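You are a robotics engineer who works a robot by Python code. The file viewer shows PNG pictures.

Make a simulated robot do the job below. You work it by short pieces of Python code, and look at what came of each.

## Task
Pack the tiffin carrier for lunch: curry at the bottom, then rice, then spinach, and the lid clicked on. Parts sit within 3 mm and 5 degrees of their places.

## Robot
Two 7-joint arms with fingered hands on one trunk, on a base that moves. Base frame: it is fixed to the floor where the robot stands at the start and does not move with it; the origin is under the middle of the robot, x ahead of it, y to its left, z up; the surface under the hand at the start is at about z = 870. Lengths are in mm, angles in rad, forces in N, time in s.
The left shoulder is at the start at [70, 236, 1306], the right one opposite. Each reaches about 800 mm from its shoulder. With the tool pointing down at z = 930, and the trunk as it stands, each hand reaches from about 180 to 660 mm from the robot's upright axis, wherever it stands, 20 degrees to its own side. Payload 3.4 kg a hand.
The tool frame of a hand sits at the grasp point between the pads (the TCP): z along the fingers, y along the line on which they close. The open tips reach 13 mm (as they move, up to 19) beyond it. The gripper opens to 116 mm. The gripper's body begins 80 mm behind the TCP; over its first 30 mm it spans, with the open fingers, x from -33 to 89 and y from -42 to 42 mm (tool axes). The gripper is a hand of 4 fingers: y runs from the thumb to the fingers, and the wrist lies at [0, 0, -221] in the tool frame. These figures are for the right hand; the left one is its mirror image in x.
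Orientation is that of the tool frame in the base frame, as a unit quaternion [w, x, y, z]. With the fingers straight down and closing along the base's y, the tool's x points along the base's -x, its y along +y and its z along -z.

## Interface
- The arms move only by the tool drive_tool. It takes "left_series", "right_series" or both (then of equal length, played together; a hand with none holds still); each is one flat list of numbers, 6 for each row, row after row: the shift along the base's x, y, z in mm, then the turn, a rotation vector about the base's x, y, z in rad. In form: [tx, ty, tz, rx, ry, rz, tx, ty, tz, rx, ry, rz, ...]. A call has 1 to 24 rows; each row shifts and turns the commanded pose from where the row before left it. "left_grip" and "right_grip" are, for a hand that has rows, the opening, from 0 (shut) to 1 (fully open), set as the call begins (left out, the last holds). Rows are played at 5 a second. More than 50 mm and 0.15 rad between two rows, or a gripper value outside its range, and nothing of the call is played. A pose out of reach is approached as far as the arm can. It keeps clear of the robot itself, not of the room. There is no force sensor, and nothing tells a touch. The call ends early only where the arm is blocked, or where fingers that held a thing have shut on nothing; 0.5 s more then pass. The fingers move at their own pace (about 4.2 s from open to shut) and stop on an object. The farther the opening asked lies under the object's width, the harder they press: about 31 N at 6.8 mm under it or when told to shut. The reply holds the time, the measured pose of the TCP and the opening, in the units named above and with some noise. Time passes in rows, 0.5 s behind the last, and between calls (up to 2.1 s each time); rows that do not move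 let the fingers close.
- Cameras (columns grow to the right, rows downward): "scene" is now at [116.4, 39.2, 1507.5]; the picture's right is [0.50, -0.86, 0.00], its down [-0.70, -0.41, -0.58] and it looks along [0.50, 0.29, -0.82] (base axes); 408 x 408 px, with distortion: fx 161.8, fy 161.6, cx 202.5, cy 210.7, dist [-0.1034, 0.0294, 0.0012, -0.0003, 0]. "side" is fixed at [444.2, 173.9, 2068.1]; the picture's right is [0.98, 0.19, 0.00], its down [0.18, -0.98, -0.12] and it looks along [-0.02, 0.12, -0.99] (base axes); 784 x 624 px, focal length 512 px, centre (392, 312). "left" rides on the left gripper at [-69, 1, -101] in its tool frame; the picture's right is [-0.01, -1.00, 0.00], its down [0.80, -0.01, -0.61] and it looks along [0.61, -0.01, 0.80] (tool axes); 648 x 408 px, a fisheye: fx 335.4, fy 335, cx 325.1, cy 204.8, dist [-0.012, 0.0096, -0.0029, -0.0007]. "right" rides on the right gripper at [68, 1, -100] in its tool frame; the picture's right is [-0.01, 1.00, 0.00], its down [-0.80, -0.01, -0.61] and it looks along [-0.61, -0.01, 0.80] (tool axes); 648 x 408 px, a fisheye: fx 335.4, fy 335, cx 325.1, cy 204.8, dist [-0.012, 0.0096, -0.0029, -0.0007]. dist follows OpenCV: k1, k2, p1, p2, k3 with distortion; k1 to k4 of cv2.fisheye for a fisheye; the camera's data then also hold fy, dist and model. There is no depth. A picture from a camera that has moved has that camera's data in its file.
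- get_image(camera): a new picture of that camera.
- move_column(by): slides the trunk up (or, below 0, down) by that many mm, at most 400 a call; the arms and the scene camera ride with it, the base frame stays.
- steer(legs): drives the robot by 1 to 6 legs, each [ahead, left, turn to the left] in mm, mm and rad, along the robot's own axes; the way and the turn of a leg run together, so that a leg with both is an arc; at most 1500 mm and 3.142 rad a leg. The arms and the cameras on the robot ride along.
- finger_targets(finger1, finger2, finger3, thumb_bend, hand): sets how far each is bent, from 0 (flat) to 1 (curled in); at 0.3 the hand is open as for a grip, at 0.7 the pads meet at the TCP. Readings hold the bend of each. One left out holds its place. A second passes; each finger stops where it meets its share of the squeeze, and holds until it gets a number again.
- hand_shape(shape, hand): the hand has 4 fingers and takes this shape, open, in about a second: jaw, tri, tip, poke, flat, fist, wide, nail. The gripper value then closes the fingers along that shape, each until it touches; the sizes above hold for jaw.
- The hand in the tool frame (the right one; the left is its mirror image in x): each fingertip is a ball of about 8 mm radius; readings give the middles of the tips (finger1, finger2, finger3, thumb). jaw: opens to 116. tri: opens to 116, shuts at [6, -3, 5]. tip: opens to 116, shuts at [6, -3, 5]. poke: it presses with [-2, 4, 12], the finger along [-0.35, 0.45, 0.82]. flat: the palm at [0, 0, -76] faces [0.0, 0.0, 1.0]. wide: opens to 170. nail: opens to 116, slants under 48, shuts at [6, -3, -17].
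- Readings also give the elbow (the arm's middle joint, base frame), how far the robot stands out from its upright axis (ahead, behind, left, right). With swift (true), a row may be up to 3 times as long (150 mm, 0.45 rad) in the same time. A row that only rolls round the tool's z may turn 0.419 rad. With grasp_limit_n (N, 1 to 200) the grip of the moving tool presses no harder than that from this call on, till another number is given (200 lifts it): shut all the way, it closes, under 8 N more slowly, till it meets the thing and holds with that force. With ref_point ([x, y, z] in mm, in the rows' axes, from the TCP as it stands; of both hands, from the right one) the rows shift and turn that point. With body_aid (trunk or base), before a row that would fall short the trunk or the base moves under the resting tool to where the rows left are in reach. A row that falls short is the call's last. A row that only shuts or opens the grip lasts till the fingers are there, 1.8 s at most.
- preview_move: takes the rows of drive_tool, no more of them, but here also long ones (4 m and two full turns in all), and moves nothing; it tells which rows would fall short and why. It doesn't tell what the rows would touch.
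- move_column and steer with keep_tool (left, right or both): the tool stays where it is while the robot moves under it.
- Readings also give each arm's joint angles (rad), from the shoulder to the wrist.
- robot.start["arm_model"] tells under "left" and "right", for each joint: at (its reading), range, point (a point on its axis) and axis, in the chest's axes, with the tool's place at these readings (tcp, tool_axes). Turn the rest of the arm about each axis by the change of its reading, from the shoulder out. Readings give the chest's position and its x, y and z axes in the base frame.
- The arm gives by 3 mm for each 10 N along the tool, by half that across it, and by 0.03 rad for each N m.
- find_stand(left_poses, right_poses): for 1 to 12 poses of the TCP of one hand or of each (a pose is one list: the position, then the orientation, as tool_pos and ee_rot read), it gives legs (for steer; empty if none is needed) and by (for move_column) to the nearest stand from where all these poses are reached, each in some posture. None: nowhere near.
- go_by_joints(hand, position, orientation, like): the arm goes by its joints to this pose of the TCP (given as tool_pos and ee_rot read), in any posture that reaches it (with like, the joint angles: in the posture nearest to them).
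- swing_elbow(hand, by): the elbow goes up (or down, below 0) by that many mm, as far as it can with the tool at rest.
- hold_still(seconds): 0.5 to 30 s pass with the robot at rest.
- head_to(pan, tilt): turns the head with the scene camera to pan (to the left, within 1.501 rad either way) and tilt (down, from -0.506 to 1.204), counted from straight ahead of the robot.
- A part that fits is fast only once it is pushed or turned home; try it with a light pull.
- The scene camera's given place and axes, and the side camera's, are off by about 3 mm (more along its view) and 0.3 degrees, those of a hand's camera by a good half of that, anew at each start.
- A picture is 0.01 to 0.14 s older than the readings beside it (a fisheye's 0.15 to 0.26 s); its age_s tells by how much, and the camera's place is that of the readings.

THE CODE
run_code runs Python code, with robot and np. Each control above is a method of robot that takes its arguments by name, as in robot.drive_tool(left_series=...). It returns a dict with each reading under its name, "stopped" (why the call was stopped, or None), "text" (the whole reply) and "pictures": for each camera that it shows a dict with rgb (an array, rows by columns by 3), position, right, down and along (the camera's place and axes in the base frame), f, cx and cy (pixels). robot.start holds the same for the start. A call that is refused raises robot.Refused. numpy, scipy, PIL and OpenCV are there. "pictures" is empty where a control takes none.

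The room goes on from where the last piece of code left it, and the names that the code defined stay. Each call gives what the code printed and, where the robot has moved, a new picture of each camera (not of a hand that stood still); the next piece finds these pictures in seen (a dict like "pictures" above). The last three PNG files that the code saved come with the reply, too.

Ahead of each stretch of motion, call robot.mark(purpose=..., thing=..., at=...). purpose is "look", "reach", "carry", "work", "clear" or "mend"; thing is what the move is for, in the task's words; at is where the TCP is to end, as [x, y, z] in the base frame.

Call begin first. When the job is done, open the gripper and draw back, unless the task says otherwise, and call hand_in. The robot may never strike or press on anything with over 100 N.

Request:
begin()

```text
The code runs in /workdir/runs/start0.
clock: 0.0
left_tool_pos: [356.9, 385.5, 1198.6]
left_ee_rot: [-0.001, 0.0, 1.0, -0.001]
left_width: 115.8
left_shape: jaw
left_bend: [0.3, 0.3, 0.3, 0.3]
left_fingertips: [[-19.7, 65.8, 4.5], [18.8, 65.8, 4.8], [18.9, -66.3, 5.0], [-18.8, -66.0, 4.8]]
left_joint angles: [0.431, 1.536, -0.03, 2.091, -1.395, 1.932, -1.011]
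left_elbow: [99.0, 508.6, 1307.0]
right_tool_pos: [472.1, 55.9, 1170.7]
right_ee_rot: [-0.001, 0.0, 1.0, -0.001]
right_width: 116.1
right_shape: jaw
right_bend: [0.3, 0.3, 0.3, 0.3]
right_fingertips: [[19.2, 66.3, 4.9], [-19.2, 66.2, 5.8], [-18.5, -66.4, 4.8], [20.0, -65.9, 4.8]]
right_joint angles: [1.573, 0.017, -1.286, 1.26, 1.482, -1.841, -0.339]
right_elbow: [344.6, -213.2, 1313.9]
trunk travel left (down, up): [-813.0, 127.0]
robot x, y, heading: [3.6, -1.5, -0.002]
stands out: [517.0, 263.0, 576.0, 294.0]
chest position: [2.9, 2.2, 1306.5]
chest axes: [[1.0, 0.0, -0.0025], [0.0, 1.0, -0.0017], [0.0025, 0.0017, 1.0]]
head pan, tilt: [0.529, 0.951]
at 0 s; pictures: scene, right, left, side
```

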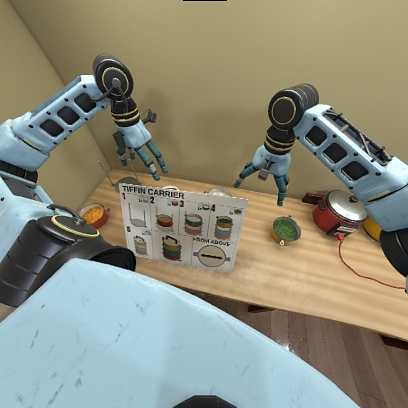

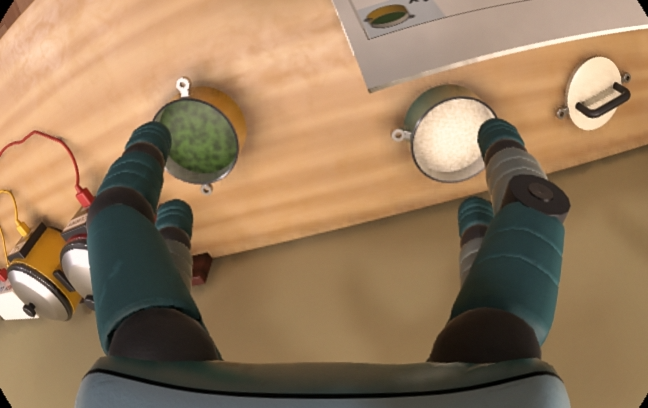

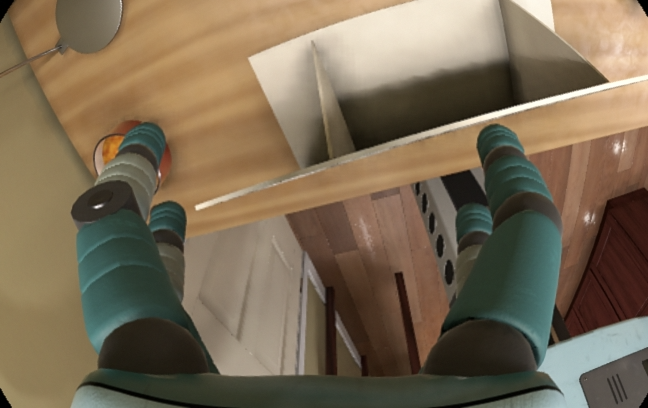

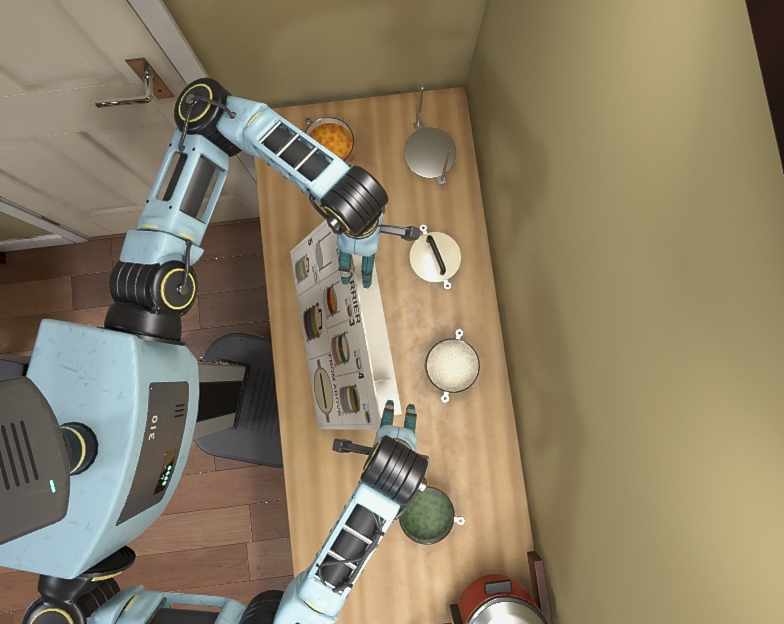

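```python
from PIL import Image
import cv2, json
print(robot.start.keys())
P=robot.start['pictures']
for k,v in P.items():
    print(k,{a:b for a,b in v.items() if a!='rgb'}, v['rgb'].shape)
def crop(img,box,s,name):
    im=Image.fromarray(img).crop(box); im=im.resize((int(im.width*s),int(im.height*s)),Image.BICUBIC); im.save(name)
crop(P['scene']['rgb'],(110,170,260,280),7,'a.png')
crop(P['side']['rgb'],(280,70,500,300),5,'b.png')
crop(P['side']['rgb'],(280,210,410,440),5,'c.png')
print(robot.start['arm_model'])
```

```text
dict_keys(['stopped', 'text', 'clock', 'left_tool_pos', 'left_ee_rot', 'left_width', 'left_shape', 'left_bend', 'left_fingertips', 'left_joint angles', 'left_elbow', 'right_tool_pos', 'right_ee_rot', 'right_width', 'right_shape', 'right_bend', 'right_fingertips', 'right_joint angles', 'right_elbow', 'trunk travel left (down, up)', 'robot x, y, heading', 'stands out', 'chest position', 'chest axes', 'head pan, tilt', 'pictures', 'arm_model'])
scene {'position': array([ 116.4,   39.2, 1507.5]), 'right': array([ 5.044e-01, -8.634e-01,  2.000e-04]), 'down': array([-0.7047, -0.4118, -0.5778]), 'along': array([ 0.499 ,  0.2913, -0.8162]), 'f': 161.8, 'cx': 202.5, 'cy': 210.7, 'fy': 161.6, 'dist': array([-0.1034,  0.0294,  0.0012, -0.0003,  0.    ]), 'model': 'radial', 'age_s': 0.023} (408, 408, 3)
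right {'position': array([ 402.5,   56.5, 1272.2]), 'right': array([ 8.6e-03,  1.0e+00, -9.0e-04]), 'down': array([ 0.7945, -0.0063,  0.6073]), 'along': array([ 0.6073, -0.0059, -0.7945]), 'f': 335.4, 'cx': 325.1, 'cy': 204.8, 'fy': 335.0, 'dist': array([-0.012 ,  0.0096, -0.0029, -0.0007]), 'model': 'fisheye', 'age_s': 0.175} (408, 648, 3)
left {'position': array([ 425.5,  385.8, 1299.1]), 'right': array([ 8.e-03, -1.e+00,  6.e-04]), 'down': array([-0.7939, -0.0059,  0.6081]), 'along': array([-0.6081, -0.0053, -0.7939]), 'f': 335.4, 'cx': 325.1, 'cy': 204.8, 'fy': 335.0, 'dist': array([-0.012 ,  0.0096, -0.0029, -0.0007]), 'model': 'fisheye', 'age_s': 0.195} (408, 648, 3)
side {'position': array([ 444.2,  173.9, 2068.1]), 'right': array([0.9825, 0.186 , 0.    ]), 'down': array([ 0.1846, -0.9752, -0.1217]), 'along': array([-0.0226,  0.1195, -0.9926]), 'f': 511.6, 'cx': 392.0, 'cy': 312.0, 'age_s': 0.092} (624, 784, 3)
{'left': {'at': [0.43092, 1.53554, -0.03037, 2.09038, -1.39417, 1.93208, -1.01055], 'range': [[-1.15192, 2.96706], [-0.40143, 2.56563], [-2.56563, 2.56563], [0.03491, 2.51327], [-2.86234, 2.86234], [-2.00713, 2.00713], [-3.00197, 3.00197]], 'point': [[66.8, 166.9, 0.5], [66.8, 233.8, 0.7], [68.0, 315.8, -1.8], [97.2, 507.1, 3.6], [187.5, 483.6, 43.0], [350.8, 380.9, 116.3], [351.0, 381.0, 61.3]], 'axis': [[0.0, -1.0, -0.0017], [0.9075, -0.0007, 0.42], [-0.0148, -0.9994, 0.0303], [0.3919, -0.0337, -0.9194], [-0.7911, 0.4978, -0.3555], [0.5312, 0.8472, 0.0043], [-0.004, -0.0025, 1.0]], 'slides': [False, False, False, False, False, False, False], 'tcp': [351.7, 381.5, -105.1], 'tool_axes': [[-1.0, -0.0002, -0.004], [-0.0003, 1.0, 0.0025], [0.004, 0.0025, -1.0]]}, 'right': {'at': [1.57202, 0.01745, -1.28561, 1.26048, 1.48126, -1.84132, -0.33929], 'range': [[-1.15192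, 2.96706], [-0.40143, 2.56563], [-2.56563, 2.56563], [0.03491, 2.51327], [-2.86234, 2.86234], [-2.00713, 2.00713], [-3.00197, 3.00197]], 'point': [[66.8, -171.4, 0.0], [66.8, -238.3, -0.2], [148.8, -239.8, 0.2], [340.7, -215.6, 9.0], [398.9, -136.3, 32.9], [465.0, 51.1, 88.8], [465.2, 51.2, 33.8]], 'axis': [[0.0, -1.0, -0.0017], [0.0038, 0.0017, -1.0], [0.9998, -0.0174, 0.0037], [-0.0085, -0.283, 0.9591], [0.3201, 0.9079, 0.2707], [0.9428, -0.3334, 0.0032], [0.0042, 0.0023, -1.0]], 'slides': [False, False, False, False, False, False, False], 'tcp': [465.9, 51.6, -132.7], 'tool_axes': [[-1.0, 0.0006, -0.0042], [0.0006, 1.0, 0.0023], [0.0042, 0.0023, -1.0]]}}
at 0 s; pictures: a.png, b.png, c.png
```

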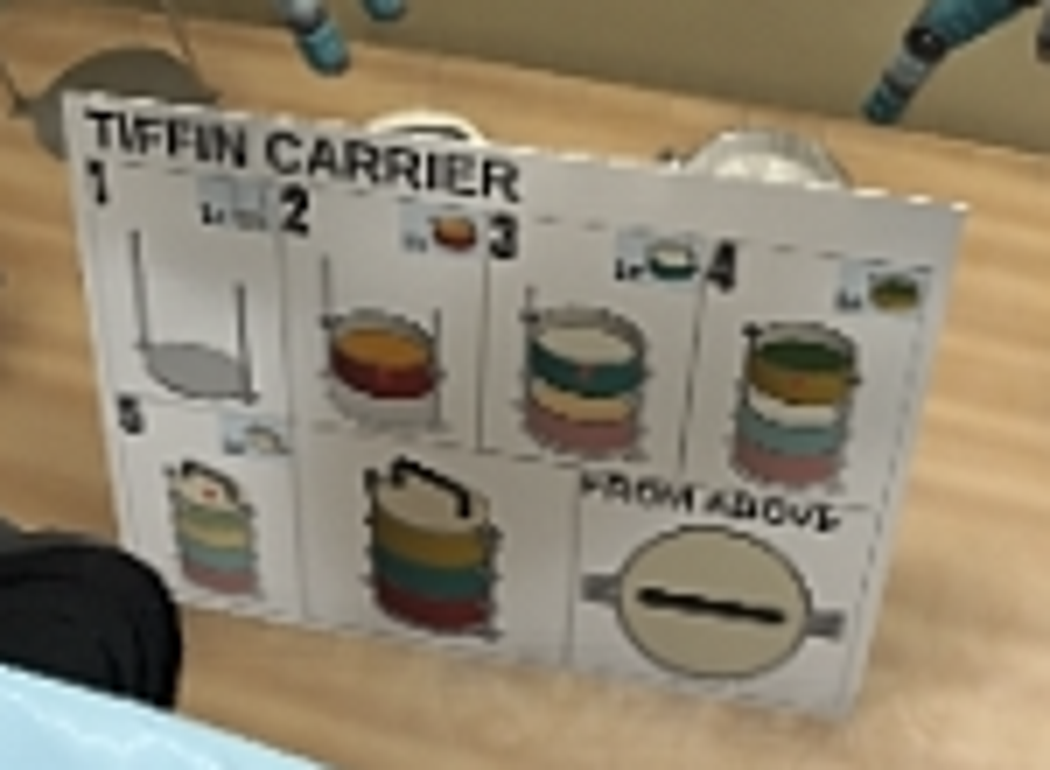

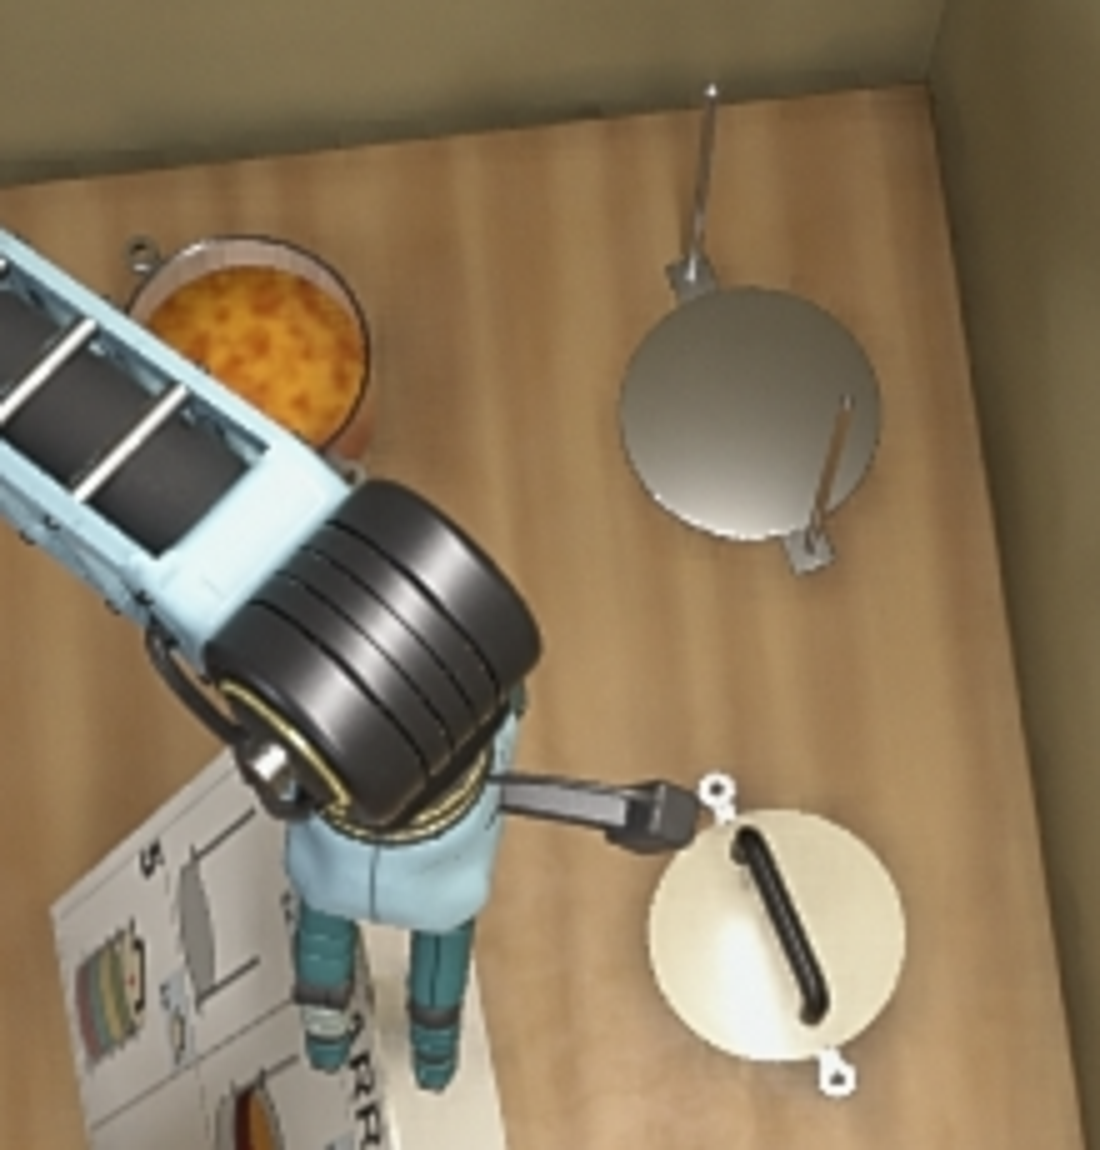

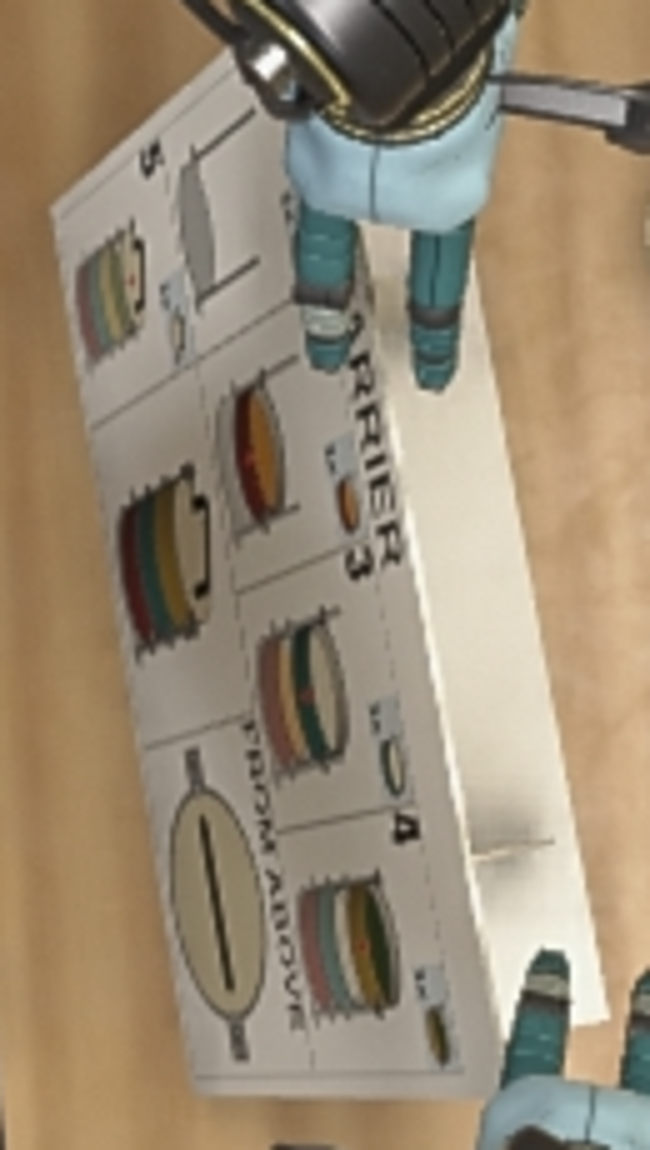

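```python
def Rcam(c): return np.array([c['right'],c['down'],c['along']],float)
def proj(c,X):
    X=np.atleast_2d(np.array(X,float)); p=(X-c['position'])@Rcam(c).T
    fx=c['f']; fy=c.get('fy',fx); m=c.get('model')
    if m=='fisheye':
        r=np.hypot(p[:,0],p[:,1]); th=np.arctan2(r,p[:,2]); k=c['dist']
        td=th*(1+k[0]*th**2+k[1]*th**4+k[2]*th**6+k[3]*th**8); s=td/np.maximum(r,1e-9)
        x=p[:,0]*s;y=p[:,1]*s
    else:
        x=p[:,0]/p[:,2];y=p[:,1]/p[:,2]
        if m=='radial':
            k1,k2,p1,p2,k3=c['dist']; r2=x*x+y*y; d=1+k1*r2+k2*r2**2+k3*r2**3
            x,y=x*d+2*p1*x*y+p2*(r2+2*x*x), y*d+p1*(r2+2*y*y)+2*p2*x*y
    return np.stack([c['cx']+fx*x,c['cy']+fy*y],1)
def ray(c,uv):
    uv=np.atleast_2d(np.array(uv,float)); fx=c['f']; fy=c.get('fy',fx); m=c.get('model')
    x=(uv[:,0]-c['cx'])/fx; y=(uv[:,1]-c['cy'])/fy
    if m=='fisheye':
        td=np.hypot(x,y); th=td.copy(); k=c['dist']
        for i in range(20): th=td/(1+k[0]*th**2+k[1]*th**4+k[2]*th**6+k[3]*th**8)
        s=np.sin(th)/np.maximum(td,1e-9); d=np.stack([x*s,y*s,np.cos(th)],1)
    else:
        if m=='radial':
            k1,k2,p1,p2,k3=c['dist']; x0,y0=x.copy(),y.copy()
            for i in range(50):
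                r2=x*x+y*y; dd=1+k1*r2+k2*r2**2+k3*r2**3
                x,y=(x0-2*p1*x*y-p2*(r2+2*x*x))/dd,(y0-p1*(r2+2*y*y)-2*p2*x*y)/dd
        d=np.stack([x,y,np.ones_like(x)],1)
    d=d@Rcam(c); return d/np.linalg.norm(d,axis=1,keepdims=True)
def onz(c,uv,z):
    d=ray(c,uv); t=(z-c['position'][2])/d[:,2]; return c['position']+d*t[:,None]
def tri(obs):
    A=np.zeros((3,3));b=np.zeros(3)
    for c,uv in obs:
        d=ray(c,uv)[0];M=np.eye(3)-np.outer(d,d);A+=M;b+=M@c['position']
    X=np.linalg.solve(A,b)
    return X,[np.round(proj(c,X)[0]-uv,1) for c,uv in obs]
def grab(cam,n=4):
    ims=[];cs=[]
    for i in range(n):
        r=robot.get_image(camera=cam); c=r['pictures'][cam]; ims.append(c['rgb'].astype(float)); cs.append(c)
    c=dict(cs[-1]); c['rgb']=np.clip(np.mean(ims,0),0,255).astype(np.uint8)
    for k in ['position','right','down','along']: c[k]=np.mean([x[k] for x in cs],0)
    c['r']=r
    return c
from PIL import ImageDraw
def zoom(c,box,s,name=None,pts=None,lines=None,grid=10):
    img=c['rgb'] if isinstance(c,dict) else c
    box=[int(b) for b in box]
    im=Image.fromarray(img).crop(box); im=im.resize((int(im.width*s),int(im.height*s)),Image.BICUBIC)
    d=ImageDraw.Draw(im)
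    f=lambda p:((p[0]-box[0]+.5)*s,(p[1]-box[1]+.5)*s)
    if grid:
        for u in range((box[0]//grid+1)*grid,box[2],grid):
            x=f((u,0))[0]; d.line([(x,0),(x,8)],fill=(255,255,0)); d.text((x+2,8),str(u),fill=(255,255,0))
        for v in range((box[1]//grid+1)*grid,box[3],grid):
            y=f((0,v))[1]; d.line([(0,y),(8,y)],fill=(255,255,0)); d.text((10,y-5),str(v),fill=(255,255,0))
    if pts is not None:
        for p in pts:
            x,y=f(p); d.ellipse([x-1.5,y-1.5,x+1.5,y+1.5],fill=(255,0,255))
    if lines is not None:
        for l in lines: d.line([f(p) for p in l],fill=(0,255,255),width=1)
    if name: im.save(name)
    return im
np.set_printoptions(precision=2,suppress=True)
S0={k:grab(k,4) for k in ['side','scene','left','right']}
print(S0['side']['r']['clock'])
for k in S0: print(k,S0[k]['position'])
zoom(S0['right'],(380,40,648,200),5,'a.png',grid=20)
zoom(S0['right'],(130,60,280,210),6,'b.png')
zoom(S0['left'],(0,0,220,220),5,'c.png',grid=20)
```

```text
Traceback (most recent call last):
  File "code2", line 68, in <module>
    print(S0['side']['r']['clock'])
          ~~~~~~~~~~~~~~~^^^^^^^^^
KeyError: 'clock'
at 0 s; pictures: none, as the robot has not moved
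```

```python
print(S0['side']['r']['text'])
for k in S0: print(k,S0[k]['position'])
zoom(S0['right'],(380,40,648,200),5,'a.png',grid=20)
zoom(S0['right'],(130,60,280,210),6,'b.png')
zoom(S0['left'],(0,0,220,220),5,'c.png',grid=20)
```

```text
taken
side [ 444.2  173.9 2068.1]
scene [ 116.4   39.2 1507.5]
left [ 425.5  385.8 1299.1]
right [ 402.5   56.5 1272.2]
at 0 s; pictures: a.png, b.png, c.png
```

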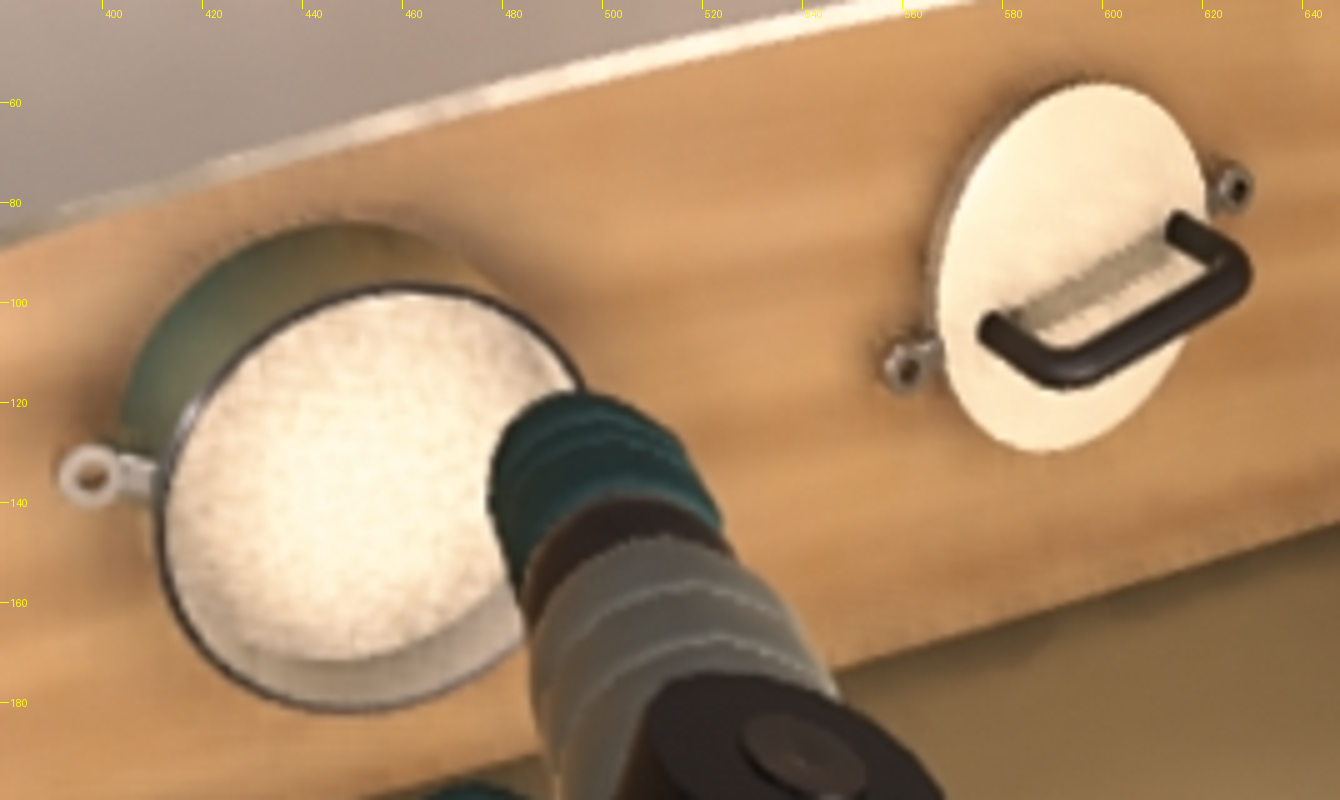

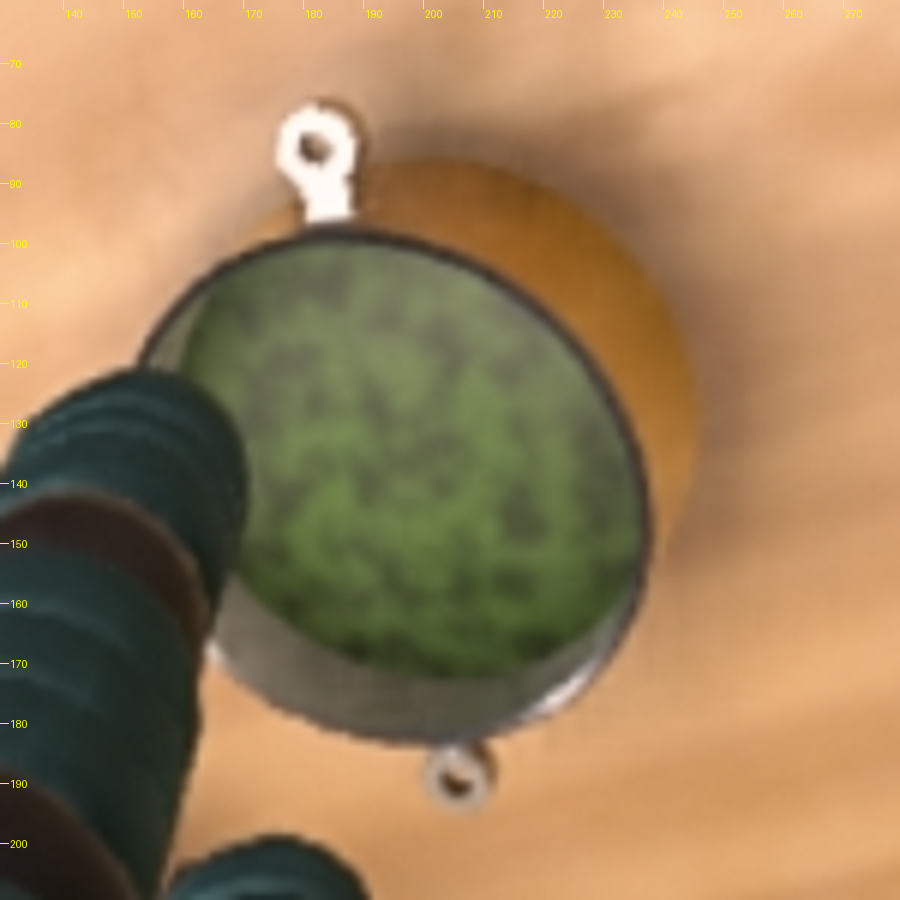

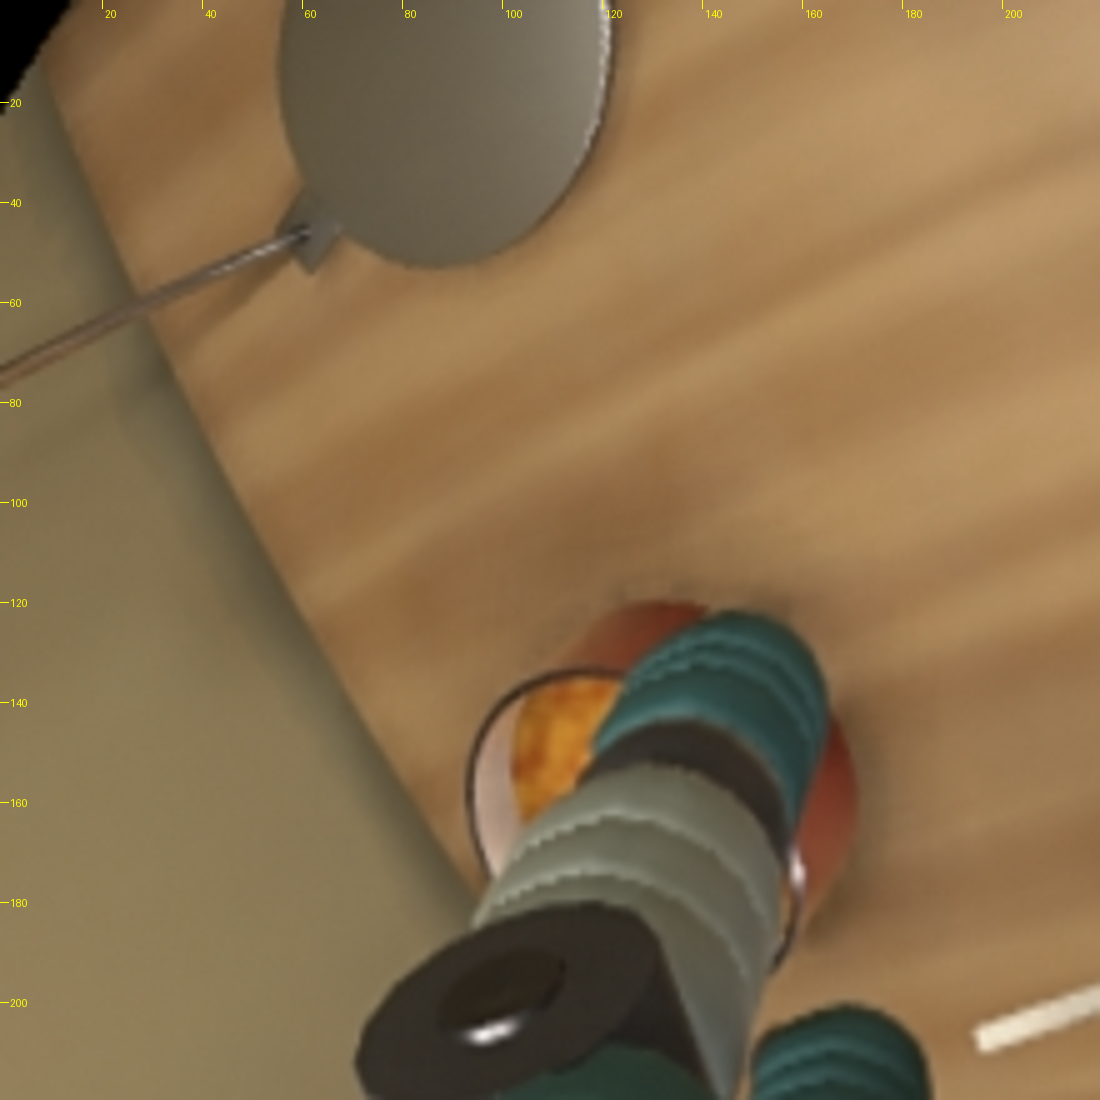

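```python
zoom(S0['side'],(290,75,480,195),7,'a.png')
a=zoom(S0['side'],(400,215,490,305),8); b=zoom(S0['side'],(410,320,500,410),8)
im=Image.new('RGB',(1440,720)); im.paste(a,(0,0)); im.paste(b,(720,0)); im.save('b.png')
a=zoom(S0['side'],(385,470,475,560),8); b=zoom(S0['scene'],(65,145,155,235),8)
im=Image.new('RGB',(1440,720)); im.paste(a,(0,0)); im.paste(b,(720,0)); im.save('c.png')
```

```text
at 0 s; pictures: a.png, b.png, c.png
```

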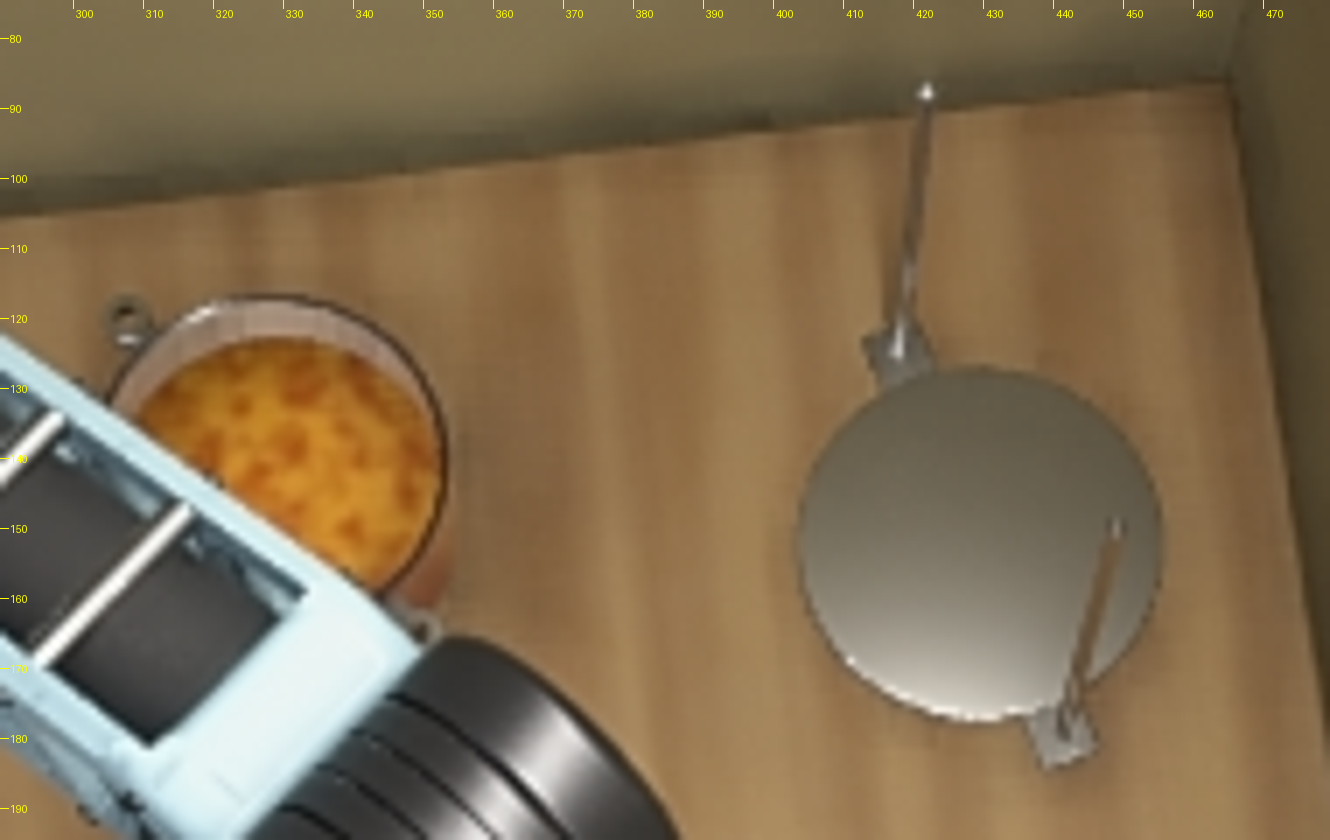

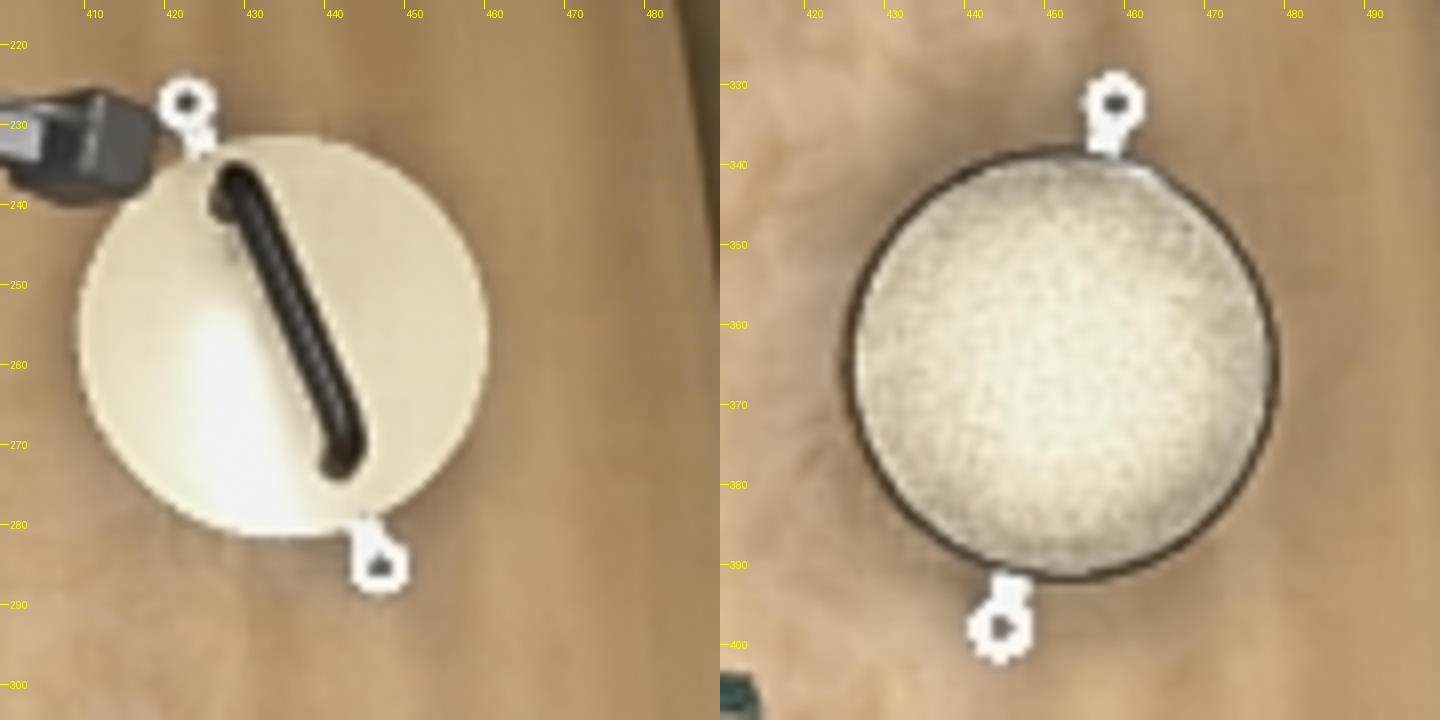

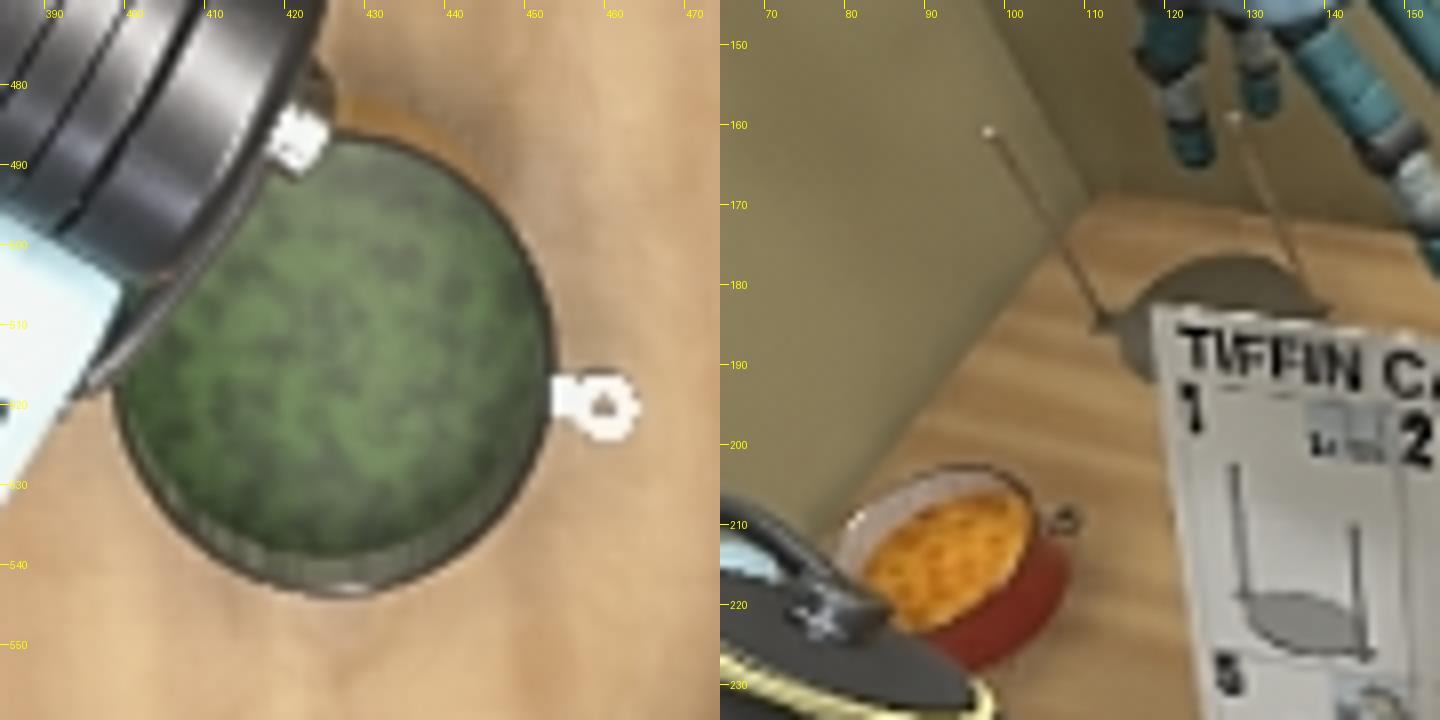

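```python
sd,sc,L,R=S0['side'],S0['scene'],S0['left'],S0['right']
print('rodA foot',tri([(sd,(417.8,125.3)),(L,(61,46)),(sc,(112,184.5))]))
print('rodA top',tri([(sd,(421.9,87.6)),(sc,(98,161))]))
print('rodB top',tri([(sd,(449,149.6)),(sc,(128.6,159))]))
print('rodB foot',onz(sd,(441.5,179.5),874), 'A',onz(sd,(417.8,125.3),874))
print('lid e1',tri([(sd,(422.8,227.3)),(R,(626.6,76.6))]))
print('lid e2',tri([(sd,(447,285.2)),(R,(561,113))]))
print('rice e1',tri([(sd,(444.6,397.9)),(R,(397.5,134.5))]), onz(sd,(459,332.4),915))
print('spin e2',tri([(sd,(460,520)),(R,(205.8,189))]), onz(R,(182,84),915))
print('curry e2',tri([(sd,(349.6,164.3)),(sc,(107.5,209.3))]), onz(sd,(307.8,119.8),915))
print('handle',tri([(sd,(429,237)),(R,(626,94))]),tri([(sd,(442.8,270)),(R,(592,113.5))]))
print('table corners',onz(sd,[(465,86),(256,108),(290,560),(531,550)],870))
print('card',tri([(sc,(118.3,182.7)),(L,(195,207.5))]),tri([(sc,(248,199)),(sd,(380,428))]), onz(sd,[(290,251),(318,429),(401,414)],870))
```

```text
rodA foot (array([396.69, 776.8 , 887.11]), [array([1.1, 0.6]), array([-1.8,  2.8]), array([0.5, 0.4])])
rodA top (array([ 395.66,  777.92, 1049.35]), [array([0.6, 0.8]), array([-0.4,  0. ])])
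rodB top (array([ 476.19,  651.58, 1050.76]), [array([0.7, 1.1]), array([-0.6, -0. ])])
rodB foot [[474.83 658.54 874.  ]] A [[393.3  784.39 874.  ]]
lid e1 (array([453.32, 532.21, 874.55]), [array([0.7, 0.3]), array([ 0.4, -1. ])])
lid e2 (array([534.94, 403.27, 876.86]), [array([0.8, 0.6]), array([ 0.8, -1.2])])
rice e1 (array([570.46, 143.2 , 912.92]), [array([0.5, 1.1]), array([ 1.8, -1.1])]) [[575.33 295.25 915.  ]]
spin e2 (array([ 646.06, -105.49,  917.18]), [array([-0.2,  0.4]), array([0.6, 0.1])]) [[ 499.17 -109.21  915.  ]]
curry e2 (array([258.25, 633.64, 921.95]), [array([0.9, 1. ]), array([-0.7,  0.1])]) [[135.3 728.3 915. ]]
handle (array([473.26, 501.09, 909.56]), [array([1.5, 0.6]), array([ 0.9, -2.1])]) (array([515.52, 429.16, 915.98]), [array([0.5, 0.3]), array([ 0.4, -0.7])])
table corners [[ 490.2   910.03  870.  ]
 [  -9.35  756.3   870.  ]
 [ 297.23 -270.79  870.  ]
 [ 821.28 -149.98  870.  ]]
card (array([ 299.86,  467.87, 1138.65]), [array([-0., -0.]), array([ 0.1, -0.1])]) (array([ 441.1 ,   76.48, 1144.75]), [array([-0.5, -0.1]), array([0. , 0.9])]) [[149.61 417.29 870.  ]
 [300.38  20.76 870.  ]
 [481.3   89.47 870.  ]]
at 0 s; pictures: none, as the robot has not moved
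```

```python
from scipy.spatial.transform import Rotation as Rot
def Rtool(psi):  # left hand, fingers down, camera toward azimuth psi (deg)
    return Rot.from_euler('z',psi,degrees=True).as_matrix()@np.diag([-1.,1,-1])
def quat(Rm):
    q=Rot.from_matrix(Rm).as_quat(); return [float(q[3]),float(q[0]),float(q[1]),float(q[2])]
def pose(p,psi): return [float(x) for x in p]+quat(Rtool(psi))
ps=[pose((197,680,912),-2.5),pose((435,715,1110),-22.5),pose((435,715,915),-22.5),pose((573,219,912),-56.5),pose((494,468,912),-57.5)]
print(robot.find_stand(left_poses=ps)['text'])
print(robot.find_stand(left_poses=ps+[pose((572,-107,912),-143.5)])['text'])
r=robot.preview_move(left_series=[-160,295,0,0,0,0, 0,0,-280,0,0,0]); print(r)
zoom(L,(150,60,648,408),2.8,'a.png',grid=50)
zoom(sd,(0,0,400,624),2,'b.png',grid=50)
zoom(sc,(0,0,408,408),3,'c.png',grid=50)
```

```text
legs: [[150.0, 150.0, 0.0]]
by: 0.0
legs: [[150.0, 0.0, 0.0]]
by: -100.0
{'stopped': None, 'text': 'every row is in reach\nleft fingertips at the last pose, as now bent (base frame): [[215.0, 746.0, 913.0], [177.0, 746.0, 913.0], [177.0, 614.0, 913.0], [215.0, 614.0, 913.0]]', 'every row is in reach': '', 'left fingertips at the last pose, as now bent (base frame)': [[215.0, 746.0, 913.0], [177.0, 746.0, 913.0], [177.0, 614.0, 913.0], [215.0, 614.0, 913.0]], 'pictures': {}}
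at 0 s; pictures: scene, side, a.png, b.png, c.png
```

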